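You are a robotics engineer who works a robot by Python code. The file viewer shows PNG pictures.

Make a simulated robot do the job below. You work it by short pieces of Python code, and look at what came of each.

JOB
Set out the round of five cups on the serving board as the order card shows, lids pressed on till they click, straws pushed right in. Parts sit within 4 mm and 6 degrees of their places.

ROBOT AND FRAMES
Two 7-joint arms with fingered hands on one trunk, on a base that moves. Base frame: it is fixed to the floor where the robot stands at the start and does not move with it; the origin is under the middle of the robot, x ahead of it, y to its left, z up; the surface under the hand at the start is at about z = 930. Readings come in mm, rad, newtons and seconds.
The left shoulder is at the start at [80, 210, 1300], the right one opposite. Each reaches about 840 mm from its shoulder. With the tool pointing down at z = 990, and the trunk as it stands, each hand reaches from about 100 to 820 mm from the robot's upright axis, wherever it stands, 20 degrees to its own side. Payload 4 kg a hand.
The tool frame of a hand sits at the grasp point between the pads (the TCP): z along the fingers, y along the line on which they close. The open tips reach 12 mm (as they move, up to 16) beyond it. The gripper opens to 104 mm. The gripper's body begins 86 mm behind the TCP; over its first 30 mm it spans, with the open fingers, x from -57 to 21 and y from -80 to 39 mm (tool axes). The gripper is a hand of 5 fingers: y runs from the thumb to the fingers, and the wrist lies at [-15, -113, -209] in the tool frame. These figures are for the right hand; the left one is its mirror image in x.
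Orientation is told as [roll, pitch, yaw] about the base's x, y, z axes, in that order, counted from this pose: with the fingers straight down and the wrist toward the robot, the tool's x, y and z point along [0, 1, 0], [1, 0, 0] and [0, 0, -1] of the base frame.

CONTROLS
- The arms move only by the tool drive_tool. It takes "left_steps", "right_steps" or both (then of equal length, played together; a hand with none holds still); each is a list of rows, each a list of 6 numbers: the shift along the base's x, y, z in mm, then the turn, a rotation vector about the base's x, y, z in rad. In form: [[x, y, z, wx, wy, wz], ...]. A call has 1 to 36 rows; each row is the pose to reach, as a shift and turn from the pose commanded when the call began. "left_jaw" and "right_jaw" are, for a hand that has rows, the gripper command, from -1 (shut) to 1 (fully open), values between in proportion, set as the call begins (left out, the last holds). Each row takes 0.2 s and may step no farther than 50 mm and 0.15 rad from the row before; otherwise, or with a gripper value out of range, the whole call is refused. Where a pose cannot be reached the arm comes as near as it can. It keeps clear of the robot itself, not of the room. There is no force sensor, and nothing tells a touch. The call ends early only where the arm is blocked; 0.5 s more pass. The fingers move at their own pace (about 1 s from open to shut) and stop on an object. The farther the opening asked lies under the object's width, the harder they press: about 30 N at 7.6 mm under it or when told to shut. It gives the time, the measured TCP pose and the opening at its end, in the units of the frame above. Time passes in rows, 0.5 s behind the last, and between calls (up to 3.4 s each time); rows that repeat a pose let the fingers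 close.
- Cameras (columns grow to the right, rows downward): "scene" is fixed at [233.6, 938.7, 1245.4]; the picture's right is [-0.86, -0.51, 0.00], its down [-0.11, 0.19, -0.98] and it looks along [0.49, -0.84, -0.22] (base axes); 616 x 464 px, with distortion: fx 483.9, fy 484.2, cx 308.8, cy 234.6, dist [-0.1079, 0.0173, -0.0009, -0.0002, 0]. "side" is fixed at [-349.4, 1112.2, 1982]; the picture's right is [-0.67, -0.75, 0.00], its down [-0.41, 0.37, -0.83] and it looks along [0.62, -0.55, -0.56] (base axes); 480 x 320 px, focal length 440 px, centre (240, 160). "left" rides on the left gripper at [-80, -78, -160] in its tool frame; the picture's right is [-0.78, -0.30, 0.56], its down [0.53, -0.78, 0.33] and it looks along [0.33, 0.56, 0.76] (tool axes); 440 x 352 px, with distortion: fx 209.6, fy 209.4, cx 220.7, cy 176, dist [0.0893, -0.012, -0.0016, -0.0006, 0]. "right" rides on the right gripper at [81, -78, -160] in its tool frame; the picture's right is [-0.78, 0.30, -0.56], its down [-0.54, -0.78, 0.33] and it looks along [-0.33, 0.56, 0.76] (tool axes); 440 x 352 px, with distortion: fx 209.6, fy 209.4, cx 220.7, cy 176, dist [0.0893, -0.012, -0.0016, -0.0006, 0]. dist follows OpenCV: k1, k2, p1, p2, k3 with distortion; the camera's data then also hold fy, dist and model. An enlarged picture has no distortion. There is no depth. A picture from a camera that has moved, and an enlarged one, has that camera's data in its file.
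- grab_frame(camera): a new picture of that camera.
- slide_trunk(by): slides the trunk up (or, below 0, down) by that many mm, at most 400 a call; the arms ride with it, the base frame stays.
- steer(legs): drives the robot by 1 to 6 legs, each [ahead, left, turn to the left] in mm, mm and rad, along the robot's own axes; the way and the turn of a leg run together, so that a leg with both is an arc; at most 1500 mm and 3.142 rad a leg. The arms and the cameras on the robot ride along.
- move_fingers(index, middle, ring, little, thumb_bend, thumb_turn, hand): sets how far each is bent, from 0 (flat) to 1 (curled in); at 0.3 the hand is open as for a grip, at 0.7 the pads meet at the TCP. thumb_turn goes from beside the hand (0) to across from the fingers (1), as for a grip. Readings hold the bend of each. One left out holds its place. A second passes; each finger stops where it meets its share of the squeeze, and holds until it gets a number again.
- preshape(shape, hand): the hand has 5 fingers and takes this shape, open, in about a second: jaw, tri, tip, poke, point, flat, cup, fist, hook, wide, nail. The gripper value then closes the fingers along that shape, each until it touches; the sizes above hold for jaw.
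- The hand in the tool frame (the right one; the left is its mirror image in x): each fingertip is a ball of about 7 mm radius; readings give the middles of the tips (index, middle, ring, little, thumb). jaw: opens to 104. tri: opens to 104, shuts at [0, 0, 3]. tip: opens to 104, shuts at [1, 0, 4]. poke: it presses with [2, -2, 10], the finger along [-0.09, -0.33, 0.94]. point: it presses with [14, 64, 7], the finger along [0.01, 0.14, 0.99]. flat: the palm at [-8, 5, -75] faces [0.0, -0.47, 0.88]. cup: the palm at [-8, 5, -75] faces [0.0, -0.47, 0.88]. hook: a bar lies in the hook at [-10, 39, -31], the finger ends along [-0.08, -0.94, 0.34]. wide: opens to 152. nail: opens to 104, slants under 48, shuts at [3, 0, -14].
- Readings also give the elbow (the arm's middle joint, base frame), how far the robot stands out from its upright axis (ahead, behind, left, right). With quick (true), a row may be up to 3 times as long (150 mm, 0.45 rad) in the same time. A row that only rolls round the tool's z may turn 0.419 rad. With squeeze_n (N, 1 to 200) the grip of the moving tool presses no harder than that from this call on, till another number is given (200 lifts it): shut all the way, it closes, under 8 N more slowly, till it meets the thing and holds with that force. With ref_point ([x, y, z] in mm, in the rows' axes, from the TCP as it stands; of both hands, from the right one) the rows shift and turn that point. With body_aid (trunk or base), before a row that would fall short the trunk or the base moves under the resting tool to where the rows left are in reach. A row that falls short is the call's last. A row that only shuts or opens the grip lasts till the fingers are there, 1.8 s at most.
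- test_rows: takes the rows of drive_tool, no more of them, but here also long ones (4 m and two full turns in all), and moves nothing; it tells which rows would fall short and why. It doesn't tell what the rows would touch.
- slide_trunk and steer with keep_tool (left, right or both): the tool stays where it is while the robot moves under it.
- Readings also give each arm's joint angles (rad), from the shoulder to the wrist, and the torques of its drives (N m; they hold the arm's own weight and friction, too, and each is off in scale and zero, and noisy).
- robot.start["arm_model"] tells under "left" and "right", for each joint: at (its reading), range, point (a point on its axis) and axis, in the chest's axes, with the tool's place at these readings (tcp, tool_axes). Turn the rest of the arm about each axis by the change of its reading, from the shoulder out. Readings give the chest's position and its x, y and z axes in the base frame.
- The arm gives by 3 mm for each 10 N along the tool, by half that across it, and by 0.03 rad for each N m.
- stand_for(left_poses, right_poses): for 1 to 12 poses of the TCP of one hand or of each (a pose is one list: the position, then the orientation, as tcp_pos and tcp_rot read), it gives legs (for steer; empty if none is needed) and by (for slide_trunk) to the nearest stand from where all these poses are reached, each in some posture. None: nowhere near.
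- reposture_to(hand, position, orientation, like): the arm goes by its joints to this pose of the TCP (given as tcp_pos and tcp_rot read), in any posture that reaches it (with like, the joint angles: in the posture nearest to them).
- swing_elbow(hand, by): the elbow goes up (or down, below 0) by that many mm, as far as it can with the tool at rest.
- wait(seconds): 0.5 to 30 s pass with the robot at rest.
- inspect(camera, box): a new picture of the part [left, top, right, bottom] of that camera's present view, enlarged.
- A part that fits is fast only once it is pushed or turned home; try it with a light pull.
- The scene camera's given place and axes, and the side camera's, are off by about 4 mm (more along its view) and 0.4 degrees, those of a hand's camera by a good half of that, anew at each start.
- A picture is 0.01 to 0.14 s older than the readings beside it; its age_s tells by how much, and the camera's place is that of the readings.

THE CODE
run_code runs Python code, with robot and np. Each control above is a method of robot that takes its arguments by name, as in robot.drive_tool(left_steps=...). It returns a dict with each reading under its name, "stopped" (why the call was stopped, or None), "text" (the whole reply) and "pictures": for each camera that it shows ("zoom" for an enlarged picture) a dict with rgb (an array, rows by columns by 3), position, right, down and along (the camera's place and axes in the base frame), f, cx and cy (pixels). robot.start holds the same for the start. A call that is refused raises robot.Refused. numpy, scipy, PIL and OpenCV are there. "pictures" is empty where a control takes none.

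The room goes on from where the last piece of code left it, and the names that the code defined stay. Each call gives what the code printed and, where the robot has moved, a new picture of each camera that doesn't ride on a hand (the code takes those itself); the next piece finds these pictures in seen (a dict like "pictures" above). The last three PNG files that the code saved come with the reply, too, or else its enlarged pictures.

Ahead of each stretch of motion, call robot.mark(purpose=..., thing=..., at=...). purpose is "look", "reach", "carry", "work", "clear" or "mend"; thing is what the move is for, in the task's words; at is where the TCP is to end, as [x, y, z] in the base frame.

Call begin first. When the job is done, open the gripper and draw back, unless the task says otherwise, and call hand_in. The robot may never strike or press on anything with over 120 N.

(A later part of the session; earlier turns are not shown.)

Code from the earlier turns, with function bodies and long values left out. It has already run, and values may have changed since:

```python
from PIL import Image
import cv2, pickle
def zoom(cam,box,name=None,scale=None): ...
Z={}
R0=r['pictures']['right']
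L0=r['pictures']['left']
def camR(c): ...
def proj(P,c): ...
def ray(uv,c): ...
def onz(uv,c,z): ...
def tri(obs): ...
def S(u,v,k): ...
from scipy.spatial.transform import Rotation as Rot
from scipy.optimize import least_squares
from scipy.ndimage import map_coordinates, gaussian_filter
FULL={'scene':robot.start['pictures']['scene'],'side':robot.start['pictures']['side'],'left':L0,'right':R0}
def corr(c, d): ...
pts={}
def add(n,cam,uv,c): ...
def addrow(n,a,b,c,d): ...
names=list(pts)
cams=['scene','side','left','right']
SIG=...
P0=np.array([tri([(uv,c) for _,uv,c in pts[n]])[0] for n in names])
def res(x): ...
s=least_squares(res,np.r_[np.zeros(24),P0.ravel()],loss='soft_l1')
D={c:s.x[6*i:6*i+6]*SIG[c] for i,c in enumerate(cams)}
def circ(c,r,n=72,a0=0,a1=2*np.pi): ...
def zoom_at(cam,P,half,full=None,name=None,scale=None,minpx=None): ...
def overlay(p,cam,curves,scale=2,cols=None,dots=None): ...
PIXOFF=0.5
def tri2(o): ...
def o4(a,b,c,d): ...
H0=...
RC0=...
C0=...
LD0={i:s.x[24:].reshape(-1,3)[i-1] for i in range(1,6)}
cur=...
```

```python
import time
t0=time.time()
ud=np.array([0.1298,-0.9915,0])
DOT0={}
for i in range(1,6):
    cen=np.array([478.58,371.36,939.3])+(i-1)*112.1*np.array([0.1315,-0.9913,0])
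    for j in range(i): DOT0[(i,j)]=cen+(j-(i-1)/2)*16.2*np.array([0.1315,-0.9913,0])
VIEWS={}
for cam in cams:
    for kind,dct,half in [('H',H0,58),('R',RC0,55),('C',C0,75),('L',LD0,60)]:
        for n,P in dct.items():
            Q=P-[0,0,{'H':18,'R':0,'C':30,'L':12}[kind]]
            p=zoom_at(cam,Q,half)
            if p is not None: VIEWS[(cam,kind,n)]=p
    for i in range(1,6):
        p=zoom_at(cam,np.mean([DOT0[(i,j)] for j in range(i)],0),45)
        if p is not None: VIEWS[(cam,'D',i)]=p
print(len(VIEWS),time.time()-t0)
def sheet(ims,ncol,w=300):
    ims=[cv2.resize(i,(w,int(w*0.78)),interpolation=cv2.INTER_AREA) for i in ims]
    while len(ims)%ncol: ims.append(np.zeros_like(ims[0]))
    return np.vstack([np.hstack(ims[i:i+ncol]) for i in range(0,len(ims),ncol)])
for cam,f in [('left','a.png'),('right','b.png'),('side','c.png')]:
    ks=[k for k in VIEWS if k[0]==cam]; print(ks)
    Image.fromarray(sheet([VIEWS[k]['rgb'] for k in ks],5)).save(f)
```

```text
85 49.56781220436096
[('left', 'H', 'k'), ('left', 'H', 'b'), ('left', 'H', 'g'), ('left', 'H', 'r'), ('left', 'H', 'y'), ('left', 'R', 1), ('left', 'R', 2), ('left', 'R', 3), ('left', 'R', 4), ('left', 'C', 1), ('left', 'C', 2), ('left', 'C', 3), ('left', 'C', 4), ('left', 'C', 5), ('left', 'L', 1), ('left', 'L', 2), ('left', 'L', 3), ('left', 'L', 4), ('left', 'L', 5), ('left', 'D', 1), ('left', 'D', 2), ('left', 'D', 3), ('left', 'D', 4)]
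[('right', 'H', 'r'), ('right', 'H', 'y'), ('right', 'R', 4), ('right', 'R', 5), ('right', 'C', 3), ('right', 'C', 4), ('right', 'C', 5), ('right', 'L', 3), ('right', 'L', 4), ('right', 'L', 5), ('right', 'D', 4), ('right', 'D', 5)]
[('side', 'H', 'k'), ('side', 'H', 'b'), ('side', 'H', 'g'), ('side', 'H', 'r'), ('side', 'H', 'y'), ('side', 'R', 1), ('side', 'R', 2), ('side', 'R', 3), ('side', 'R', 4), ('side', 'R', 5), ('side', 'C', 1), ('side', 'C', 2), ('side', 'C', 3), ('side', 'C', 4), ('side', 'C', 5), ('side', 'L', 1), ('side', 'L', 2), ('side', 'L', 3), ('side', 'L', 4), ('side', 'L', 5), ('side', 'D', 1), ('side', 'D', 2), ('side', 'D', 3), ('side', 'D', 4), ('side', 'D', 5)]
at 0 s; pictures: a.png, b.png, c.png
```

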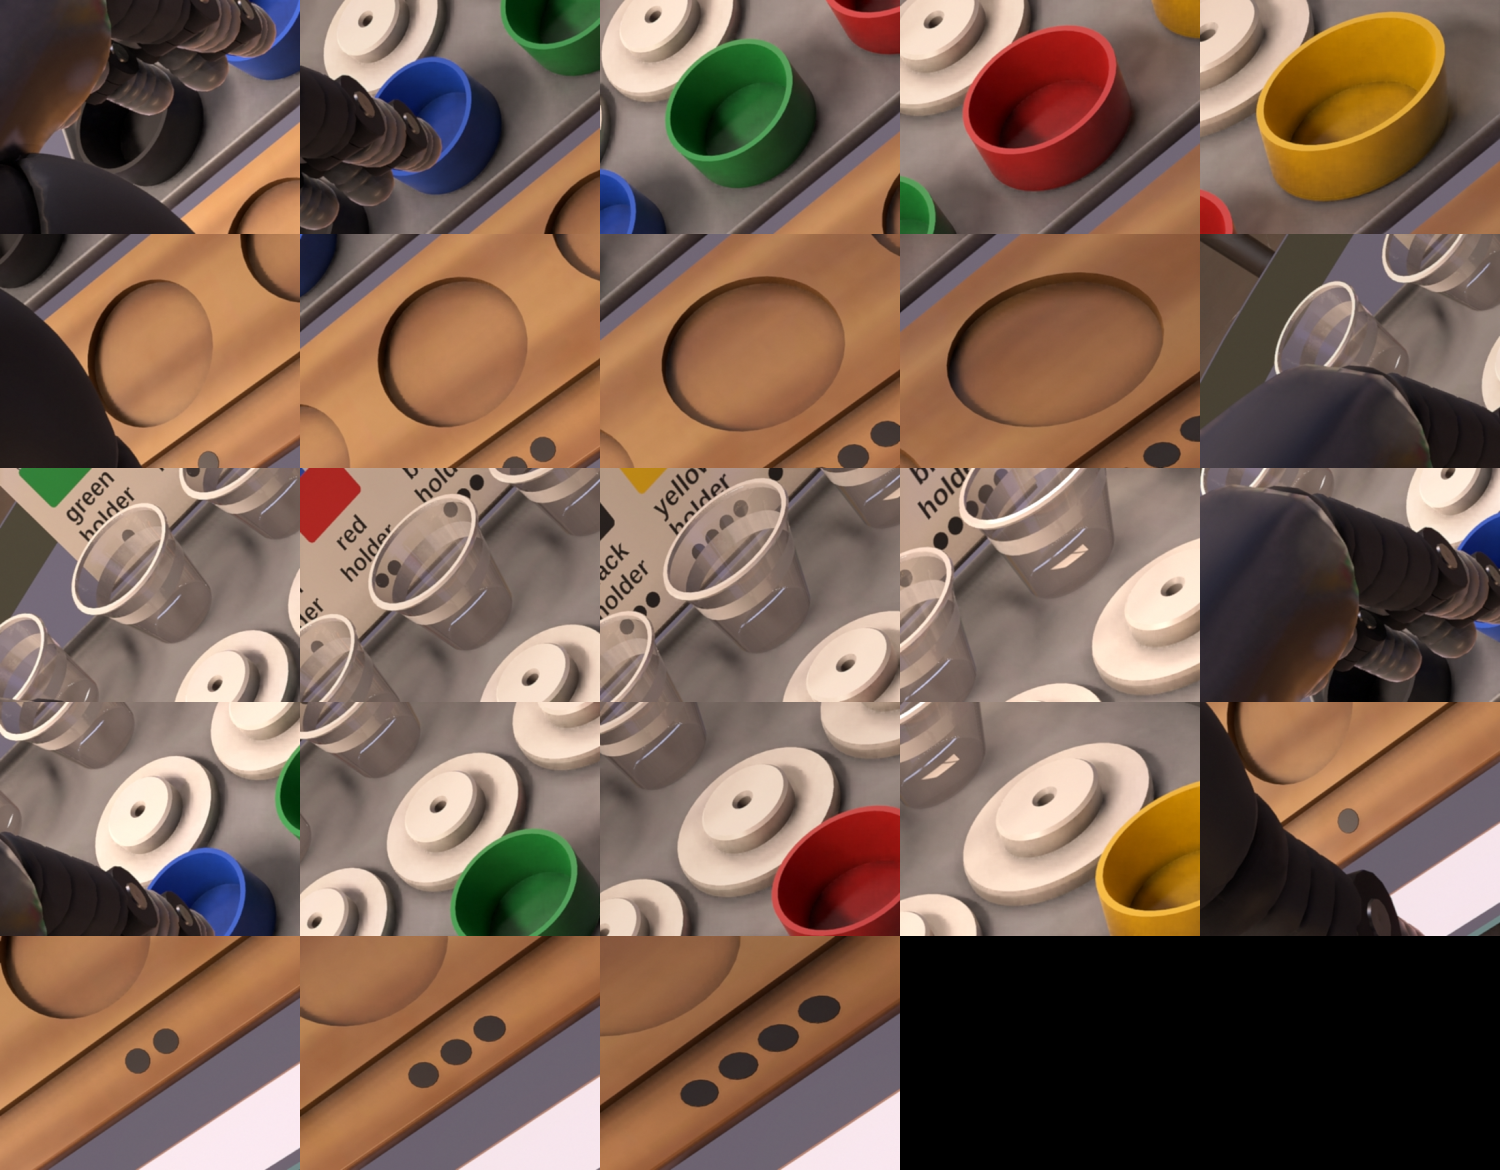

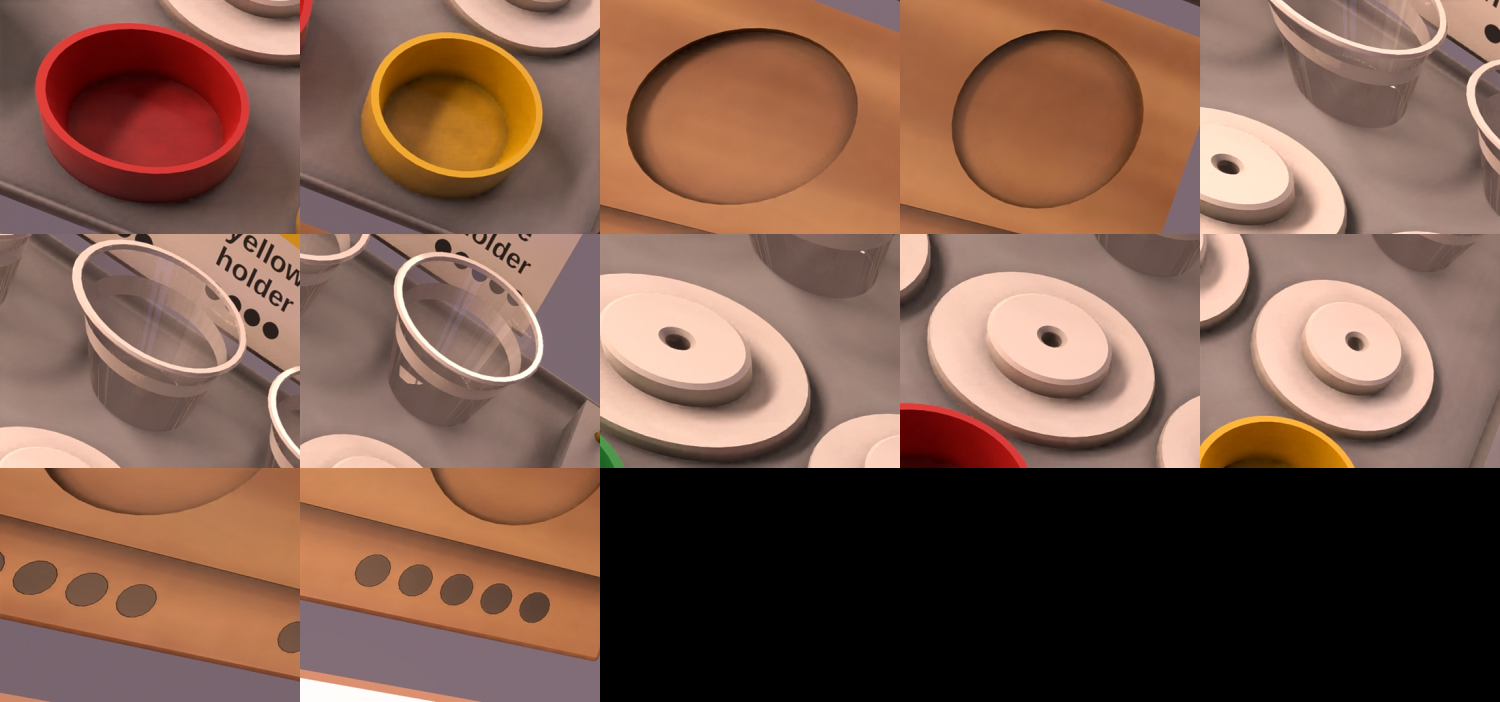

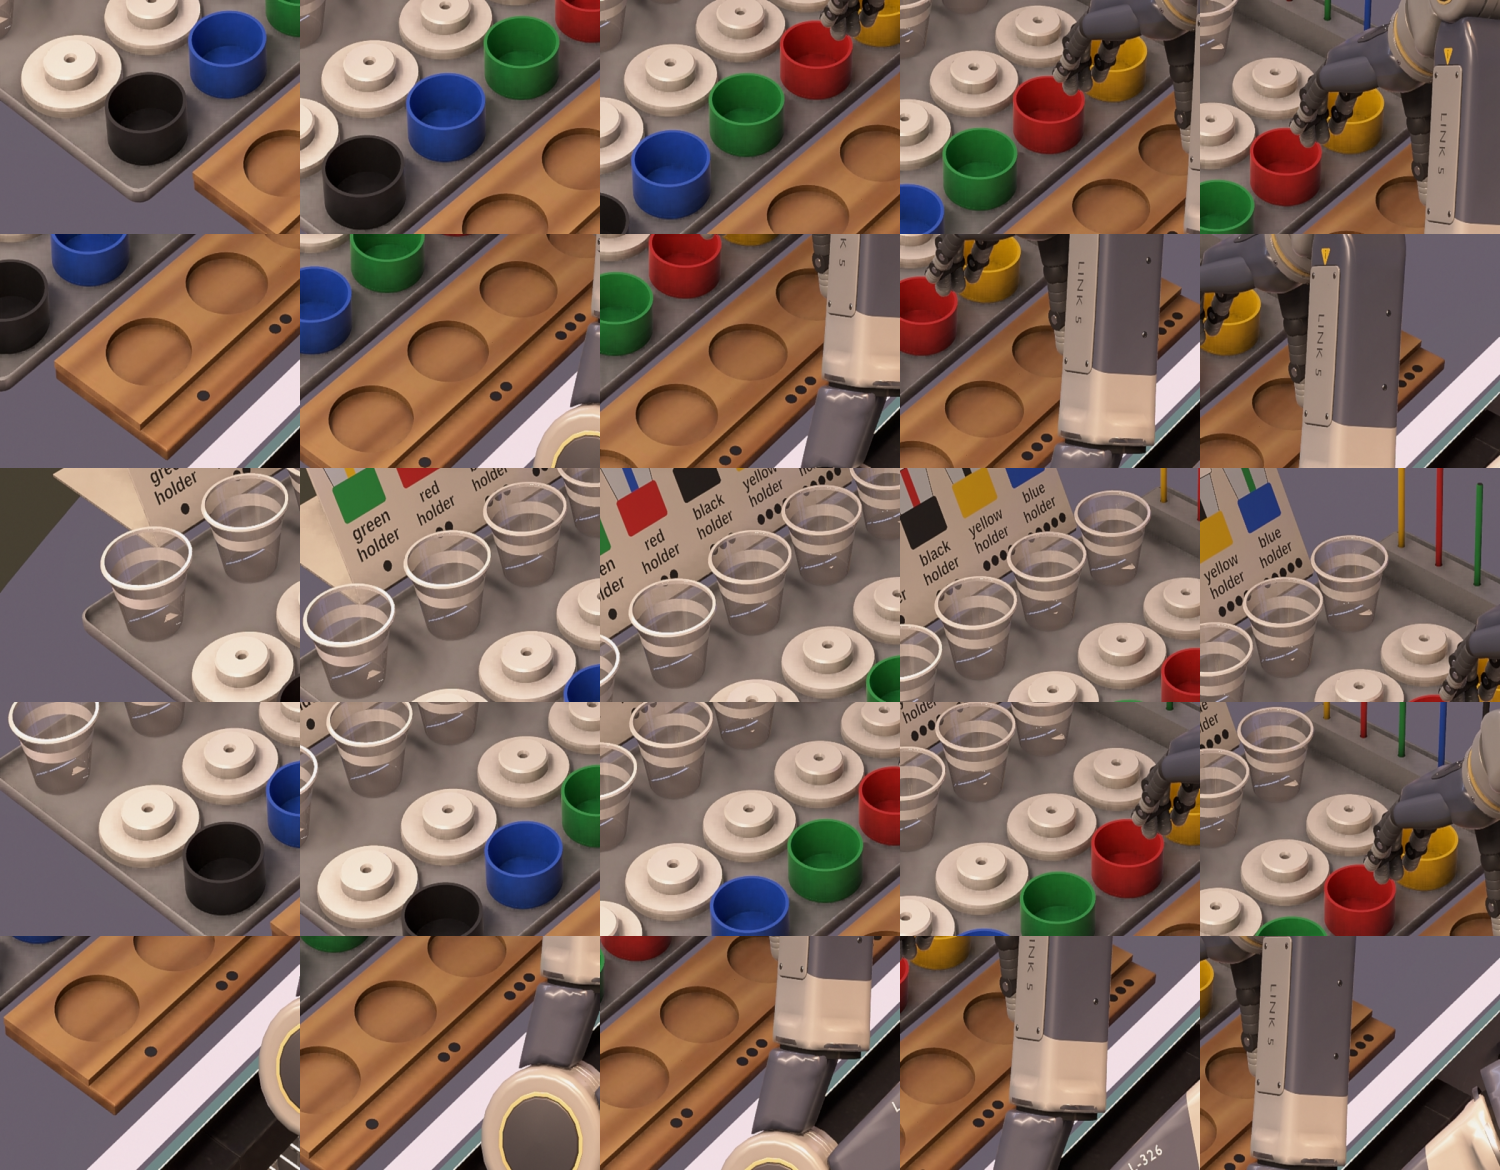

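```python
def prep(p):
    if '_g' not in p:
        p['_g']=np.stack([gaussian_filter(p['rgb'][...,i].astype(float),0.8) for i in range(3)],-1)
    return p['_g']
def edges(p,cc,P,win,mode='mag',thr=3.0,sel=None,ridge_w=1.5):
    # P closed curve points; returns idx, measured uv, normal
    g=prep(p); uv=proj(P,cc); T=np.roll(uv,-1,0)-np.roll(uv,1,0); T/=np.linalg.norm(T,axis=1)[:,None]+1e-9
    N=np.stack([T[:,1],-T[:,0]],1); 
    if np.mean(np.sum(N*(uv-uv.mean(0)),1))<0: N=-N
    ext=win+3+(int(3*ridge_w) if mode=='ridge' else 0)
    ts=np.arange(-ext,ext+.01,0.25); X=uv[:,None,:]+ts[None,:,None]*N[:,None,:]
    H,W=g.shape[:2]; ok=np.all((X[...,0]>1)&(X[...,0]<W-1)&(X[...,1]>1)&(X[...,1]<H-1),1)
    if sel is not None: ok&=sel
    V=np.mean([np.stack([map_coordinates(g[...,i],[X[...,1]-PIXOFF+k*T[:,1:2],X[...,0]-PIXOFF+k*T[:,0:1]],order=1,mode='nearest') for i in range(3)],-1) for k in (-1,0,1)],0)
    from scipy.ndimage import gaussian_filter1d as g1
    if mode=='ridge':
        sc=-g1(V.sum(-1)/3,ridge_w*4,axis=1,order=2)*16*ridge_w*2
    else:
        dV=g1(V,1.5,axis=1,order=1)*4
        sc={'mag':np.linalg.norm(dV,axis=-1)/1.7,'+':dV.sum(-1)/3,'-':-dV.sum(-1)/3}[mode]
    inw=np.abs(ts)<=win
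    pk=(sc>np.roll(sc,1,1))&(sc>=np.roll(sc,-1,1))&inw[None]
    sc2=np.where(pk,sc*np.exp(-0.5*(ts/(win*0.9))**2)[None],-1); j=sc2.argmax(1); ar=np.arange(len(P))
    ok&=sc2[ar,j]>thr*0.6; j=np.clip(j,1,len(ts)-2)
    a,b,c=sc[ar,j-1],sc[ar,j],sc[ar,j+1]; off=np.clip(0.5*(a-c)/(a-2*b+c-1e-9),-1,1)*0.25
    M=uv+(ts[j]+off)[:,None]*N
    return np.where(ok)[0],M[ok],N[ok]
def nearside(P,c,cen,lim=0.0):
    v=(c['position']-cen)[:2]; v=v/np.linalg.norm(v); d=(P-cen)[:,:2]; d=d/np.linalg.norm(d,axis=1)[:,None]
    return d@v>lim
par={'zH':967.,'rHo':38.5,'rHi':35.5,'zR':947.,'rR':40.,'zD':939.3,'rD':6.,'zC':1002.,'rC':44.5,'zL':955.6,'rLh':6.3,'rLk':25.}
for n,p in H0.items(): 
    q=onz(proj(p,corr(Z['d1'],D['side']))[0],corr(Z['d1'],D['side']),967) if n!='y' else p
    par['xH'+n],par['yH'+n]=q[:2]
for k,dct in [('R',RC0),('C',C0),('L',LD0)]:
    for n,p in dct.items(): par[f'x{k}{n}'],par[f'y{k}{n}']=p[:2]
for (i,j),p in DOT0.items(): par[f'xD{i}{j}'],par[f'yD{i}{j}']=p[:2]
for c in cams:
    for i in range(6): par[f'{c}{i}']=D[c][i]/SIG[c][i]
BAD={('left','H','k'),('left','H','b'),('left','L',1),('side','H','y'),('side','R',5),('side','R',4),('side','D',5),('left','C',1),('side','H','r')}
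specs=[]
for (cam,k,n),p in VIEWS.items():
    if (cam,k,n) in BAD: continue
    if k=='H': specs+=[((cam,k,n),f'H{n}','zH','rHi','+',72),((cam,k,n),f'H{n}','zH','rHo','mag',72)]
    if k=='R': specs+=[((cam,k,n),f'R{n}','zR','rR','+',96)]
    if k=='C': specs+=[((cam,k,n),f'C{n}','zC','rC','ridge',72)]
    if k=='L': specs+=[((cam,k,n),f'L{n}','zL','rLh','+',24),((cam,k,n),f'L{n}','zL','rLk','-',48)]
    if k=='D': specs+=[((cam,k,n),f'D{n}{j}','zD','rD','+',24) for j in range(n)]
def getD(par): return {c:np.array([par[f'{c}{i}'] for i in range(6)])*SIG[c] for c in cams}
def curve(par,sp): return circ([par['x'+sp[1]],par['y'+sp[1]],par[sp[2]]],par[sp[3]],sp[5])
def fit(par,specs,winmm,free=None,verbose=False):
    Dd=getD(par); meas=[]
    for sp in specs:
        p=VIEWS[sp[0]]; cc=corr(p,Dd[sp[0][0]]); P=curve(par,sp); ppm=p['f']/((P.mean(0)-cc['position'])@camR(cc)[2])
        sel=None
        if sp[3]=='rLk': sel=nearside(P,cc,P.mean(0),0.2)
        i,M,N=edges(p,cc,P,max(winmm*ppm,1.5),sp[4],2.0,sel,ridge_w=1.0*ppm)
        meas.append((i,M,N,ppm))
    keys=list(par) if free is None else free
    def f(x):
        q=dict(par); q.update(zip(keys,x)); Dd=getD(q); r=[np.array([q[f'{c}{i}'] for c in cams for i in range(6)])*3]
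        cache={}
        for sp,(i,M,N,ppm) in zip(specs,meas):
            if sp[0] not in cache: cache[sp[0]]=corr(VIEWS[sp[0]],Dd[sp[0][0]])
            uv=proj(curve(q,sp)[i],cache[sp[0]]) if len(i) else np.zeros((0,2))
            r.append(np.sum((uv-M)*N,1)/ppm/0.3)
        return np.concatenate(r)
    x=np.array([par[k] for k in keys],float)
    for it in range(4):
        r=f(x); J=np.stack([(f(x+1e-3*np.eye(len(x))[k])-r)/1e-3 for k in range(len(x))],1) if it==0 else J
        w=1/(1+(r/max(1,winmm))**2); w[:24]=1
        x=x-np.linalg.solve(J.T@(J*w[:,None])+1e-3*np.eye(len(x)),J.T@(w*r))
    r=f(x); print('win',winmm,'n',len(r),'med',np.median(np.abs(r[24:]))*0.3)
    q=dict(par); q.update(zip(keys,x)); return q,meas
t0=time.time()
for w in [2.5,2,1.5,1.2,1.0]:
    par,meas=fit(par,specs,w)
print(time.time()-t0)
D=getD(par)
for c in cams: print(c,D[c][:3],np.degrees(D[c][3:]))
print({k:round(float(v),2) for k,v in par.items() if k[0] in 'zr' and not k.startswith('right')})
for k in par:
    if k[0]=='x': print(k[1:],round(par[k],2),round(par['y'+k[1:]],2))
for cam,f in [('scene','a.png'),('left','b.png')]:
    ks=[k for k in VIEWS if k[0]==cam and k[1]!='D']
    Image.fromarray(sheet([overlay(VIEWS[k],cam,[curve(par,sp) for sp in specs if sp[0]==k],1) for k in ks],5,380)).save(f)
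```

```text
win 2.5 n 5473 med 0.2079667318678648
win 2 n 5920 med 0.17854648321163105
win 1.5 n 5805 med 0.12350491504737776
win 1.2 n 5673 med 0.10300645515235865
win 1.0 n 5508 med 0.06230787326793469
19.989802360534668
scene [-1.8   2.39 -1.5 ] [-0.26  0.07 -0.21]
side [ 0.89 -0.19  1.64] [-0.22  0.11 -0.24]
left [ 0.61 -1.1   1.37] [ 0.02  0.08 -0.2 ]
right [-0.02  0.3  -4.65] [-0.12  0.02 -0.  ]
{'zH': 968.64, 'rHo': 38.96, 'rHi': 35.72, 'zR': 947.52, 'rR': 40.15, 'zD': 940.7, 'rD': 5.96, 'zC': 1004.04, 'rC': 43.46, 'zL': 956.47, 'rLh': 6.42, 'rLk': 25.13}
Hk 672.25 446.12
Hb 686.7 334.8
Hg 701.17 223.34
Hr 715.66 111.98
Hy 730.19 0.71
R1 544.76 377.89
R2 559.25 266.55
R3 573.79 155.14
R4 588.25 43.78
R5 602.71 -67.52
C1 906.07 486.34
C2 911.9 363.84
C3 926.34 252.49
C4 940.87 141.05
C5 955.35 29.7
L1 776.58 463.86
L2 796.17 348.91
L3 810.66 237.55
L4 825.13 126.23
L5 839.65 14.89
D10 478.22 369.25
D20 491.7 265.85
D21 493.76 249.94
D30 505.17 162.39
D31 507.25 146.47
D32 509.32 130.56
D40 518.6 58.96
D41 520.67 43.07
D42 522.73 27.15
D43 524.82 11.24
D50 532.04 -44.35
D51 534.11 -60.27
D52 536.18 -76.15
D53 538.25 -92.04
D54 540.33 -107.96
at 0 s; pictures: a.png, b.png
```

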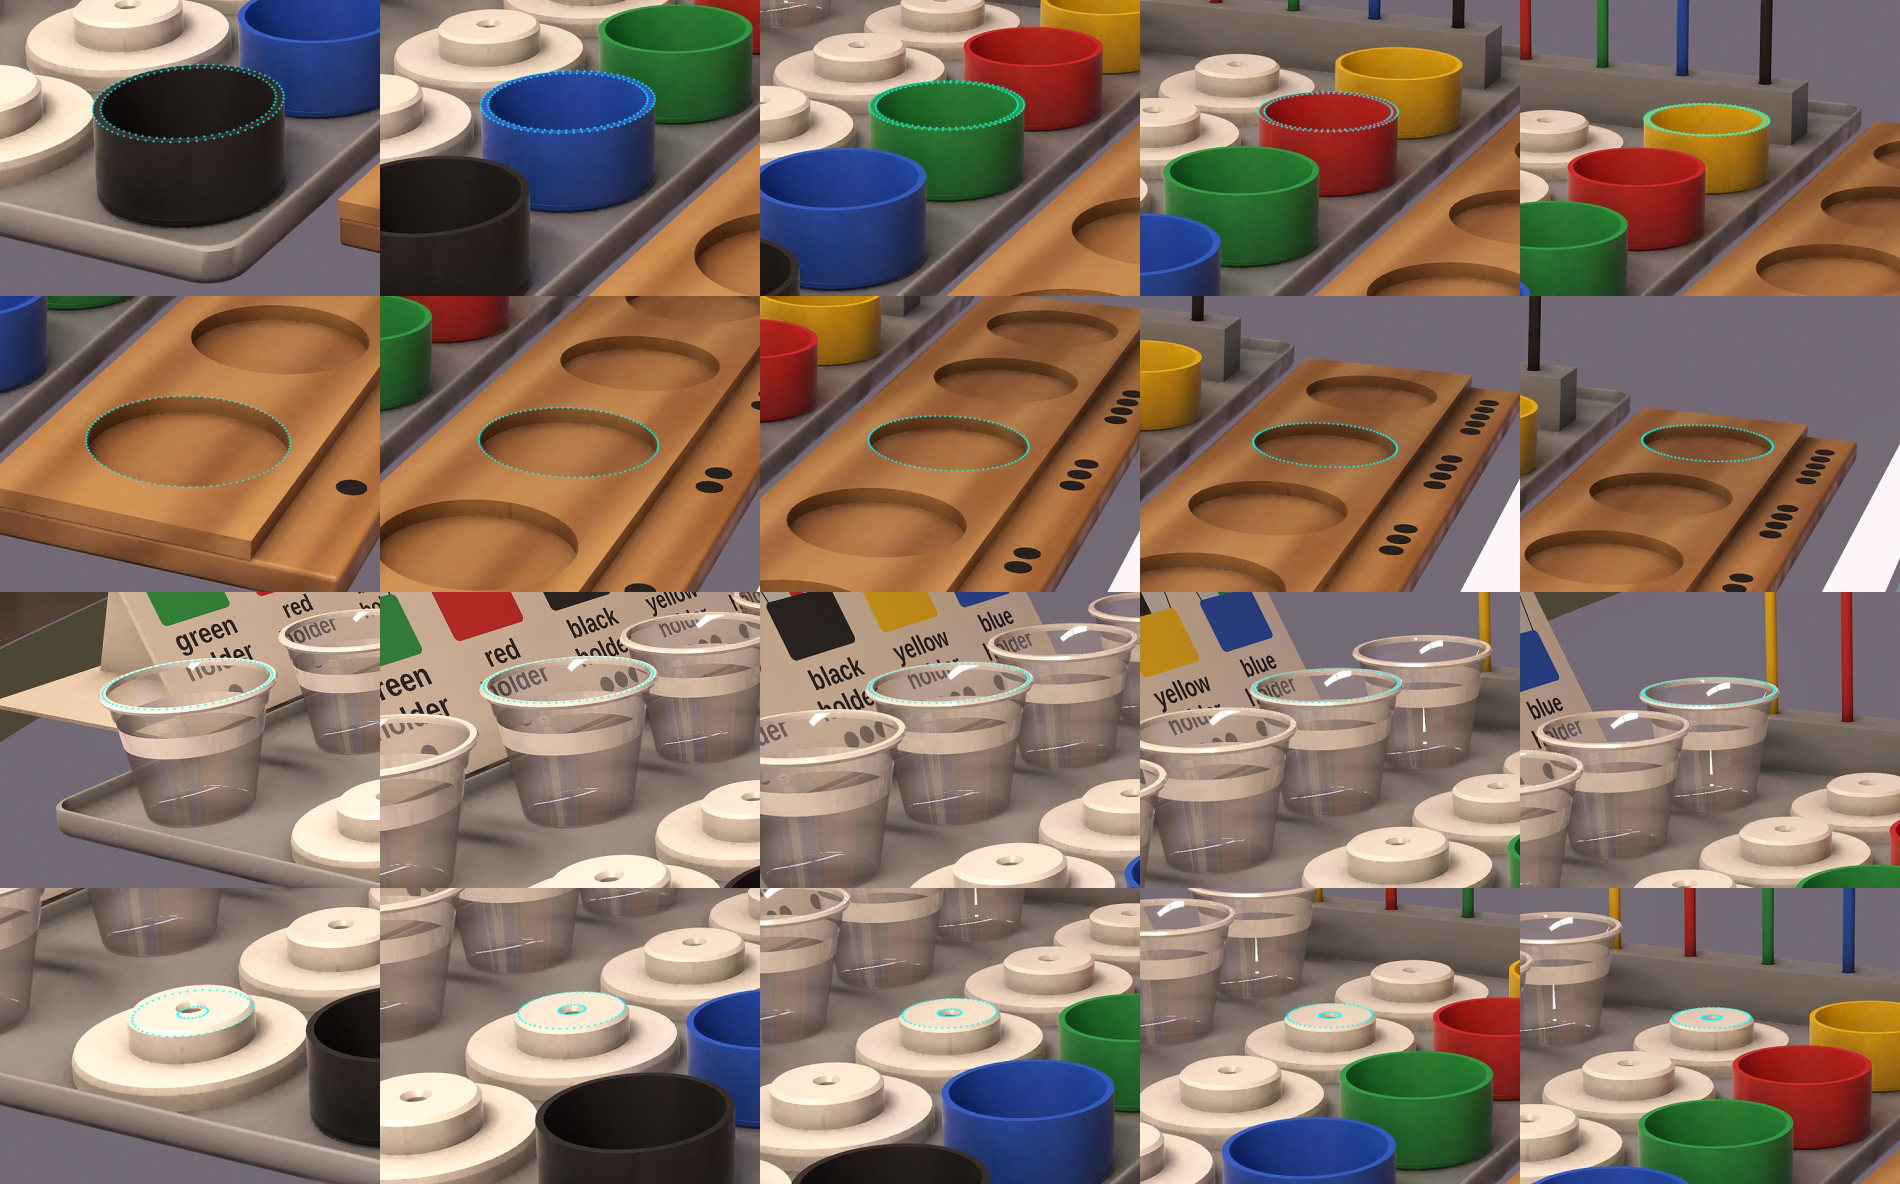

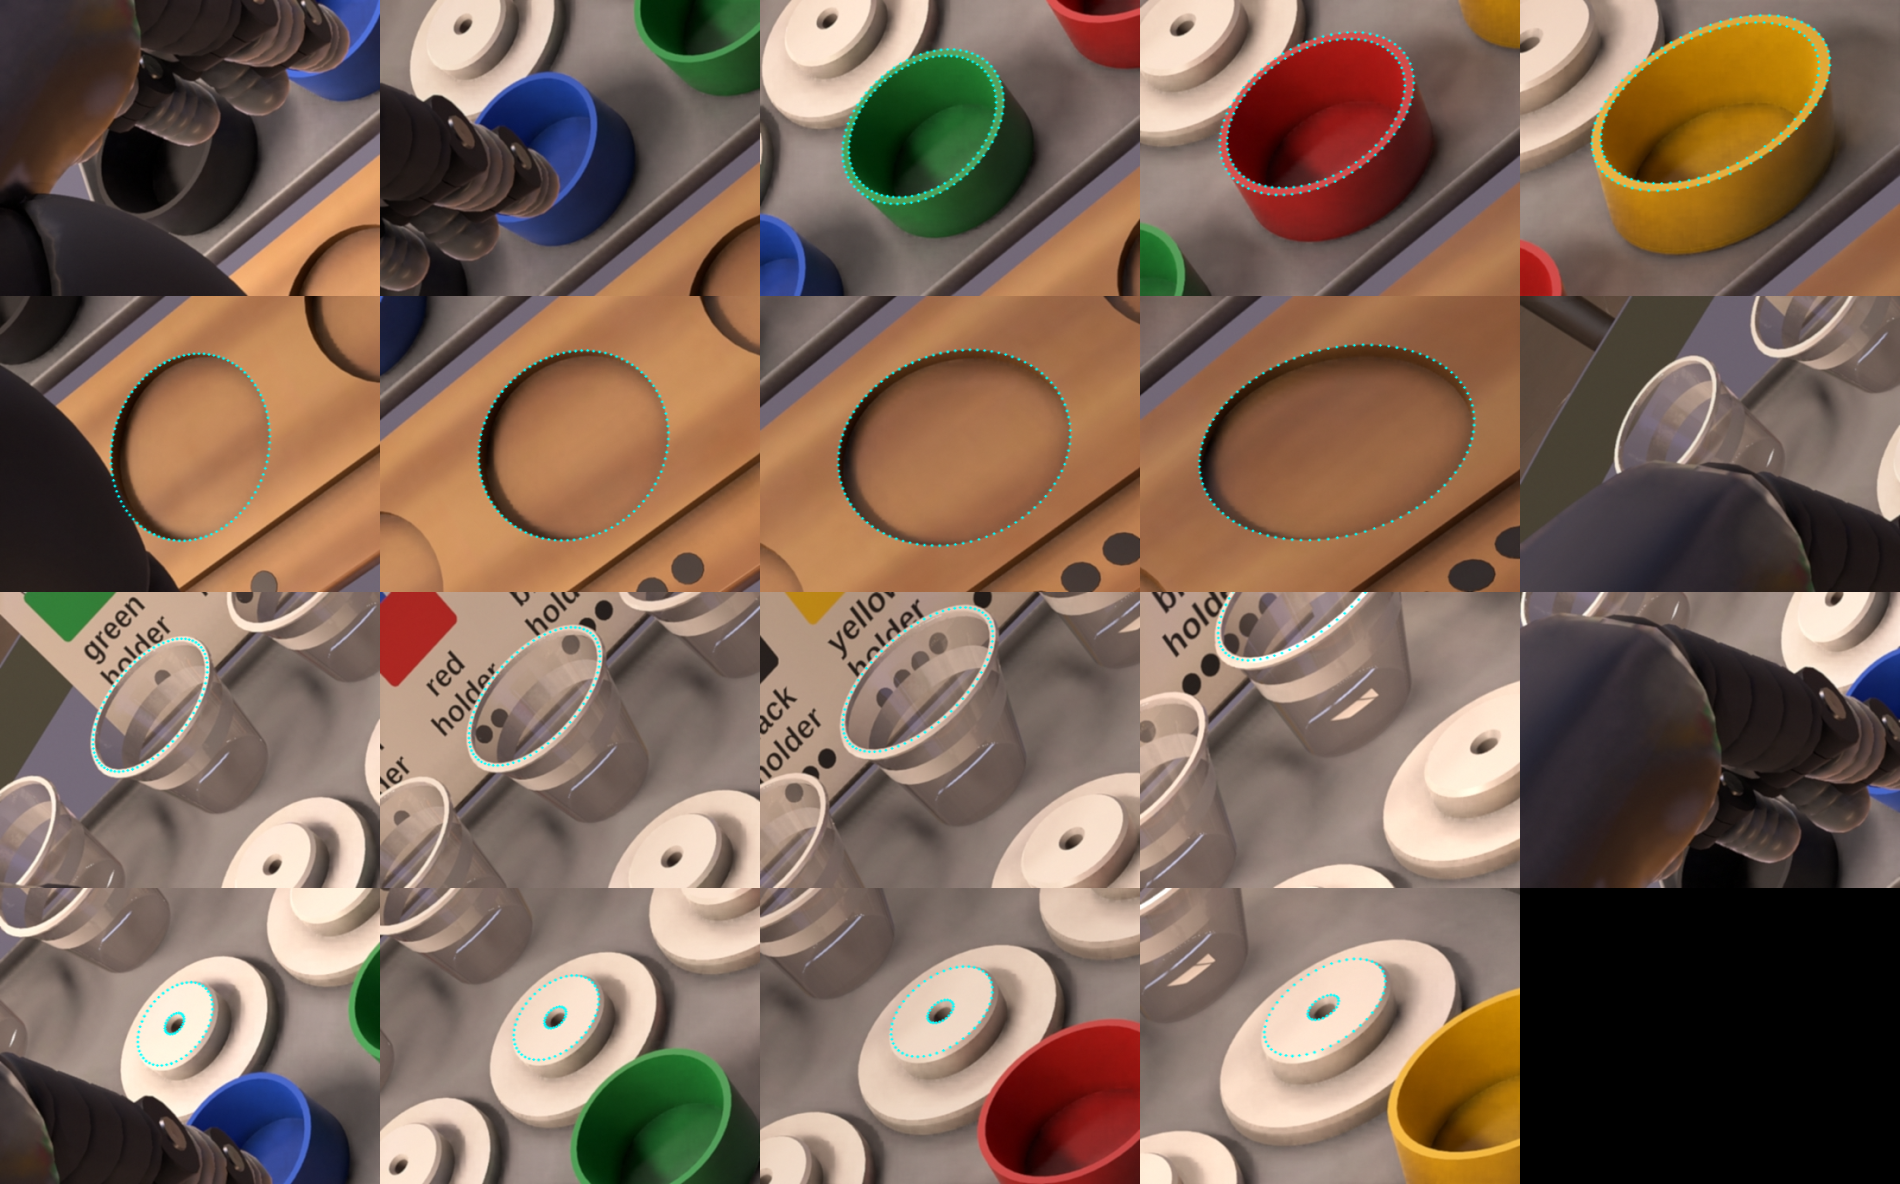

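```python
par['xL1'],par['yL1']=781.7,460.3
par['zC1']=par['zC']
specs=[(sp[0],sp[1],'zC1')+sp[3:] if sp[1]=='C1' else sp for sp in specs]
for w in [2.0,1.2,1.0]:
    par,meas=fit(par,specs,w)
D=getD(par)
print({k:round(float(v),2) for k,v in par.items() if k[0] in 'zr' and not k.startswith('right')})
for k in par:
    if k[0]=='x' and k[1]!='D': print(k[1:],round(par[k],2),round(par['y'+k[1:]],2))
def XY(n): return np.array([par['x'+n],par['y'+n]])
def rect(p,cam,cen,rr,zz,ppm=8):
    # resample picture on the vertical plane through cen facing the camera
    cc=corr(p,D[cam]); v=np.r_[cen,0]-cc['position']; v[2]=0; v/=np.linalg.norm(v); e=np.array([v[1],-v[0],0])
    us=np.arange(-rr,rr,1/ppm); zs=np.arange(zz[1],zz[0],-1/ppm); U,Zz=np.meshgrid(us,zs)
    P=np.r_[cen,0]+U.reshape(-1,1)*e+Zz.reshape(-1,1)*[0,0,1]; uv=proj(P,cc)-PIXOFF
    im=cv2.remap(p['rgb'],uv[:,0].reshape(U.shape).astype('f4'),uv[:,1].reshape(U.shape).astype('f4'),cv2.INTER_CUBIC)
    ov=im.copy()
    for u in range(-(rr//10)*10,rr,10):
        x=int((u+rr)*ppm); cv2.line(ov,(x,0),(x,im.shape[0]),(0,255,255),1)
    for z in range(zz[0]//10*10,zz[1],10):
        y=int((zz[1]-z)*ppm); cv2.line(ov,(0,y),(im.shape[1],y),(0,255,255),1)
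    im=cv2.addWeighted(im,0.65,ov,0.35,0)
    for u in range(-(rr//10)*10,rr,10): cv2.putText(im,str(u),(int((u+rr)*ppm)+2,12),0,0.45,(0,255,255),1)
    for z in range(zz[0]//10*10,zz[1],10): cv2.putText(im,str(z),(2,int((zz[1]-z)*ppm)-2),0,0.45,(0,255,255),1)
    return im
p=zoom_at('scene',np.r_[XY('C1'),968],58); Image.fromarray(rect(p,'scene',XY('C1'),60,(910,1030),9)).save('a.png')
Image.fromarray(rect(VIEWS[('scene','L',1)],'scene',XY('L1'),60,(900,980),10)).save('b.png')
Image.fromarray(rect(VIEWS[('scene','H','k')],'scene',XY('Hk'),60,(900,1000),9)).save('c.png')
```

```text
win 2.0 n 5903 med 0.06746855982135819
win 1.2 n 5865 med 0.05842882030048504
win 1.0 n 5844 med 0.05554128645658394
{'zH': 968.6, 'rHo': 39.05, 'rHi': 35.72, 'zR': 947.53, 'rR': 40.15, 'zD': 940.72, 'rD': 5.96, 'zC': 1004.21, 'rC': 43.43, 'zL': 956.53, 'rLh': 6.43, 'rLk': 25.12, 'zC1': 1004.36}
Hk 672.26 446.07
Hb 686.78 334.75
Hg 701.26 223.32
Hr 715.74 111.95
Hy 730.26 0.66
R1 544.75 377.88
R2 559.23 266.54
R3 573.76 155.14
R4 588.23 43.78
R5 602.7 -67.54
C1 905.73 486.33
C2 911.71 363.75
C3 926.14 252.43
C4 940.66 141.02
C5 955.12 29.7
L1 781.75 460.24
L2 796.13 348.88
L3 810.6 237.54
L4 825.06 126.21
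L5 839.58 14.88
at 0 s; pictures: a.png, b.png, c.png
```

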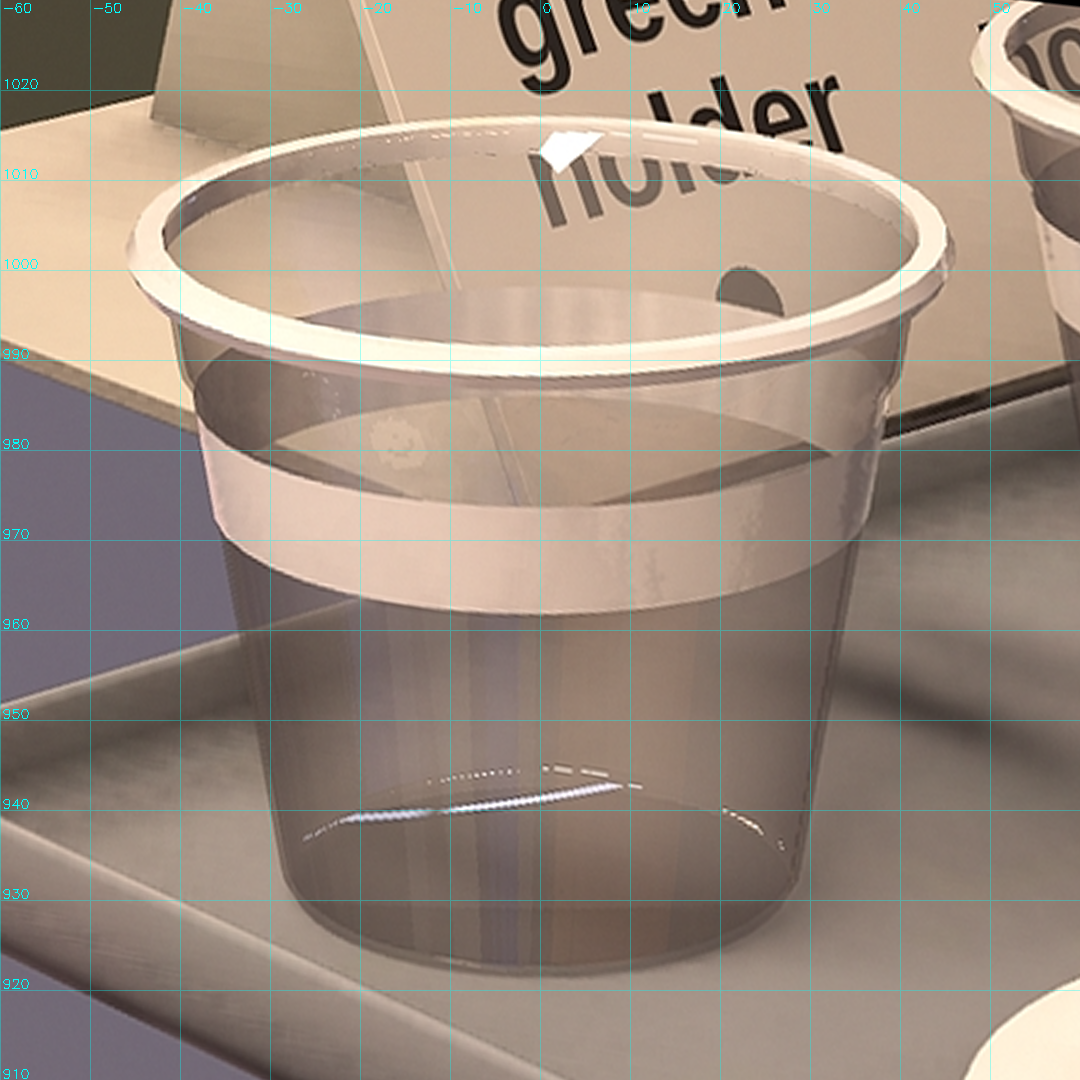

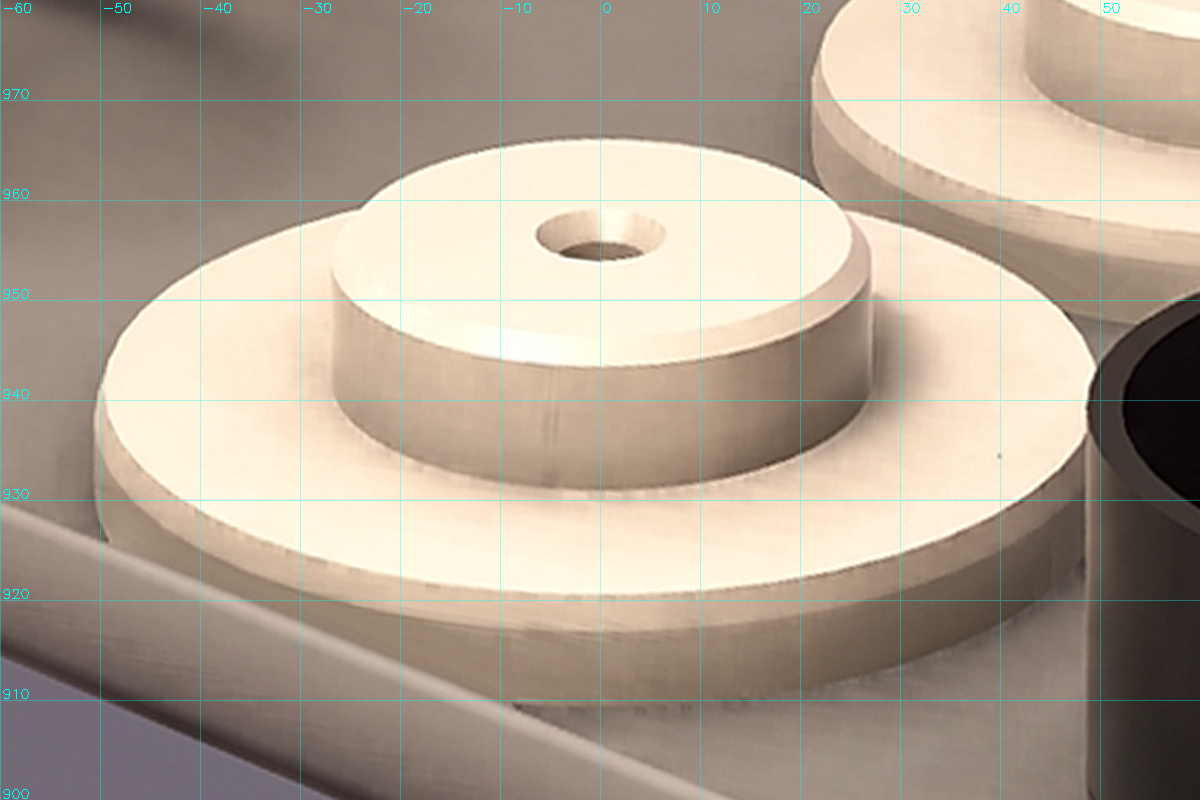

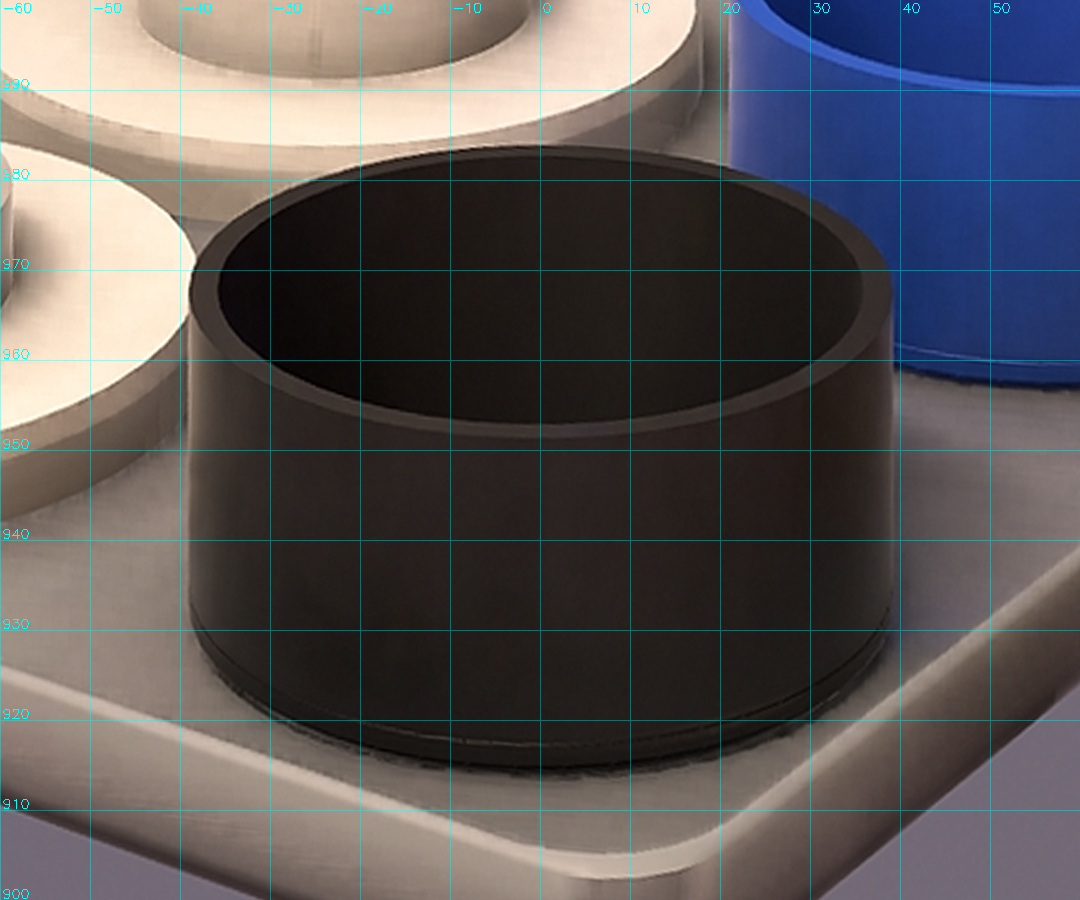

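```python
Z['f1']=zoom('scene',[376,230,616,464],'a.png',2)
Z['f2']=zoom('side',[240,140,480,320],'b.png',2.5)
Z['f3']=zoom('left',[120,150,440,352],'c.png',2.5)
yaw0=np.arctan2(0.129,0.9916)
for nm,P in [('C1',[905.7,486.3,1000]),('C2',[911.7,363.7,1000]),('C3',[926,252,1000]),('C4',[940.7,141,1000]),('C5',[955,29.7,1000]),('sy',[982,-75,1060]),('L1',[782,460,958]),('L5',[840,15,958])]:
    for hand in ['left','right']:
        r=robot.stand_for(**{hand+'_poses':[P+[0,0,yaw0]]})
        print(nm,hand,r if r is None else {k:v for k,v in r.items() if k in('legs','by')})
print(r)
```

```text
C1 left {'legs': [[75.0, 375.0, 0.0], [0.0, 0.0, -1.047]], 'by': -100.0}
C1 right {'legs': [[75.0, 450.0, 0.0], [0.0, 0.0, 1.047]], 'by': -100.0}
C2 left {'legs': [[75.0, 300.0, 0.0], [0.0, 0.0, -1.047]], 'by': -100.0}
C2 right {'legs': [[75.0, 300.0, 0.0], [0.0, 0.0, 1.047]], 'by': -100.0}
C3 left {'legs': [[150.0, -75.0, 0.0], [0.0, 0.0, -0.524]], 'by': -100.0}
C3 right {'legs': [[150.0, -75.0, 0.0], [0.0, 0.0, 1.571]], 'by': -100.0}
C4 left {'legs': [[150.0, -75.0, 0.0], [0.0, 0.0, -0.524]], 'by': -100.0}
C4 right {'legs': [[150.0, -75.0, 0.0], [0.0, 0.0, 1.571]], 'by': -100.0}
C5 left {'legs': [[150.0, -75.0, 0.0], [0.0, 0.0, -1.047]], 'by': 0.0}
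C5 right {'legs': [[150.0, -75.0, 0.0], [0.0, 0.0, 1.047]], 'by': -100.0}
sy left {'legs': [[150.0, -75.0, 0.0], [0.0, 0.0, -1.047]], 'by': 0.0}
sy right {'legs': [[150.0, -75.0, 0.0], [0.0, 0.0, 1.047]], 'by': 0.0}
L1 left {'legs': [[75.0, 150.0, 0.0], [0.0, 0.0, -0.262]], 'by': -100.0}
L1 right {'legs': [[75.0, 375.0, 0.0], [0.0, 0.0, 0.524]], 'by': -100.0}
L5 left {'legs': [[150.0, -75.0, 0.0], [0.0, 0.0, -0.262]], 'by': 0.0}
L5 right {'legs': [[150.0, -75.0, 0.0], [0.0, 0.0, 0.524]], 'by': 0.0}
{'stopped': None, 'text': 'legs: [[150.0, -75.0, 0.0], [0.0, 0.0, 0.524]]\nby: 0.0', 'legs': [[150.0, -75.0, 0.0], [0.0, 0.0, 0.524]], 'by': 0.0, 'pictures': {}}
at 0 s; pictures: scene, side, a.png, b.png, c.png
```

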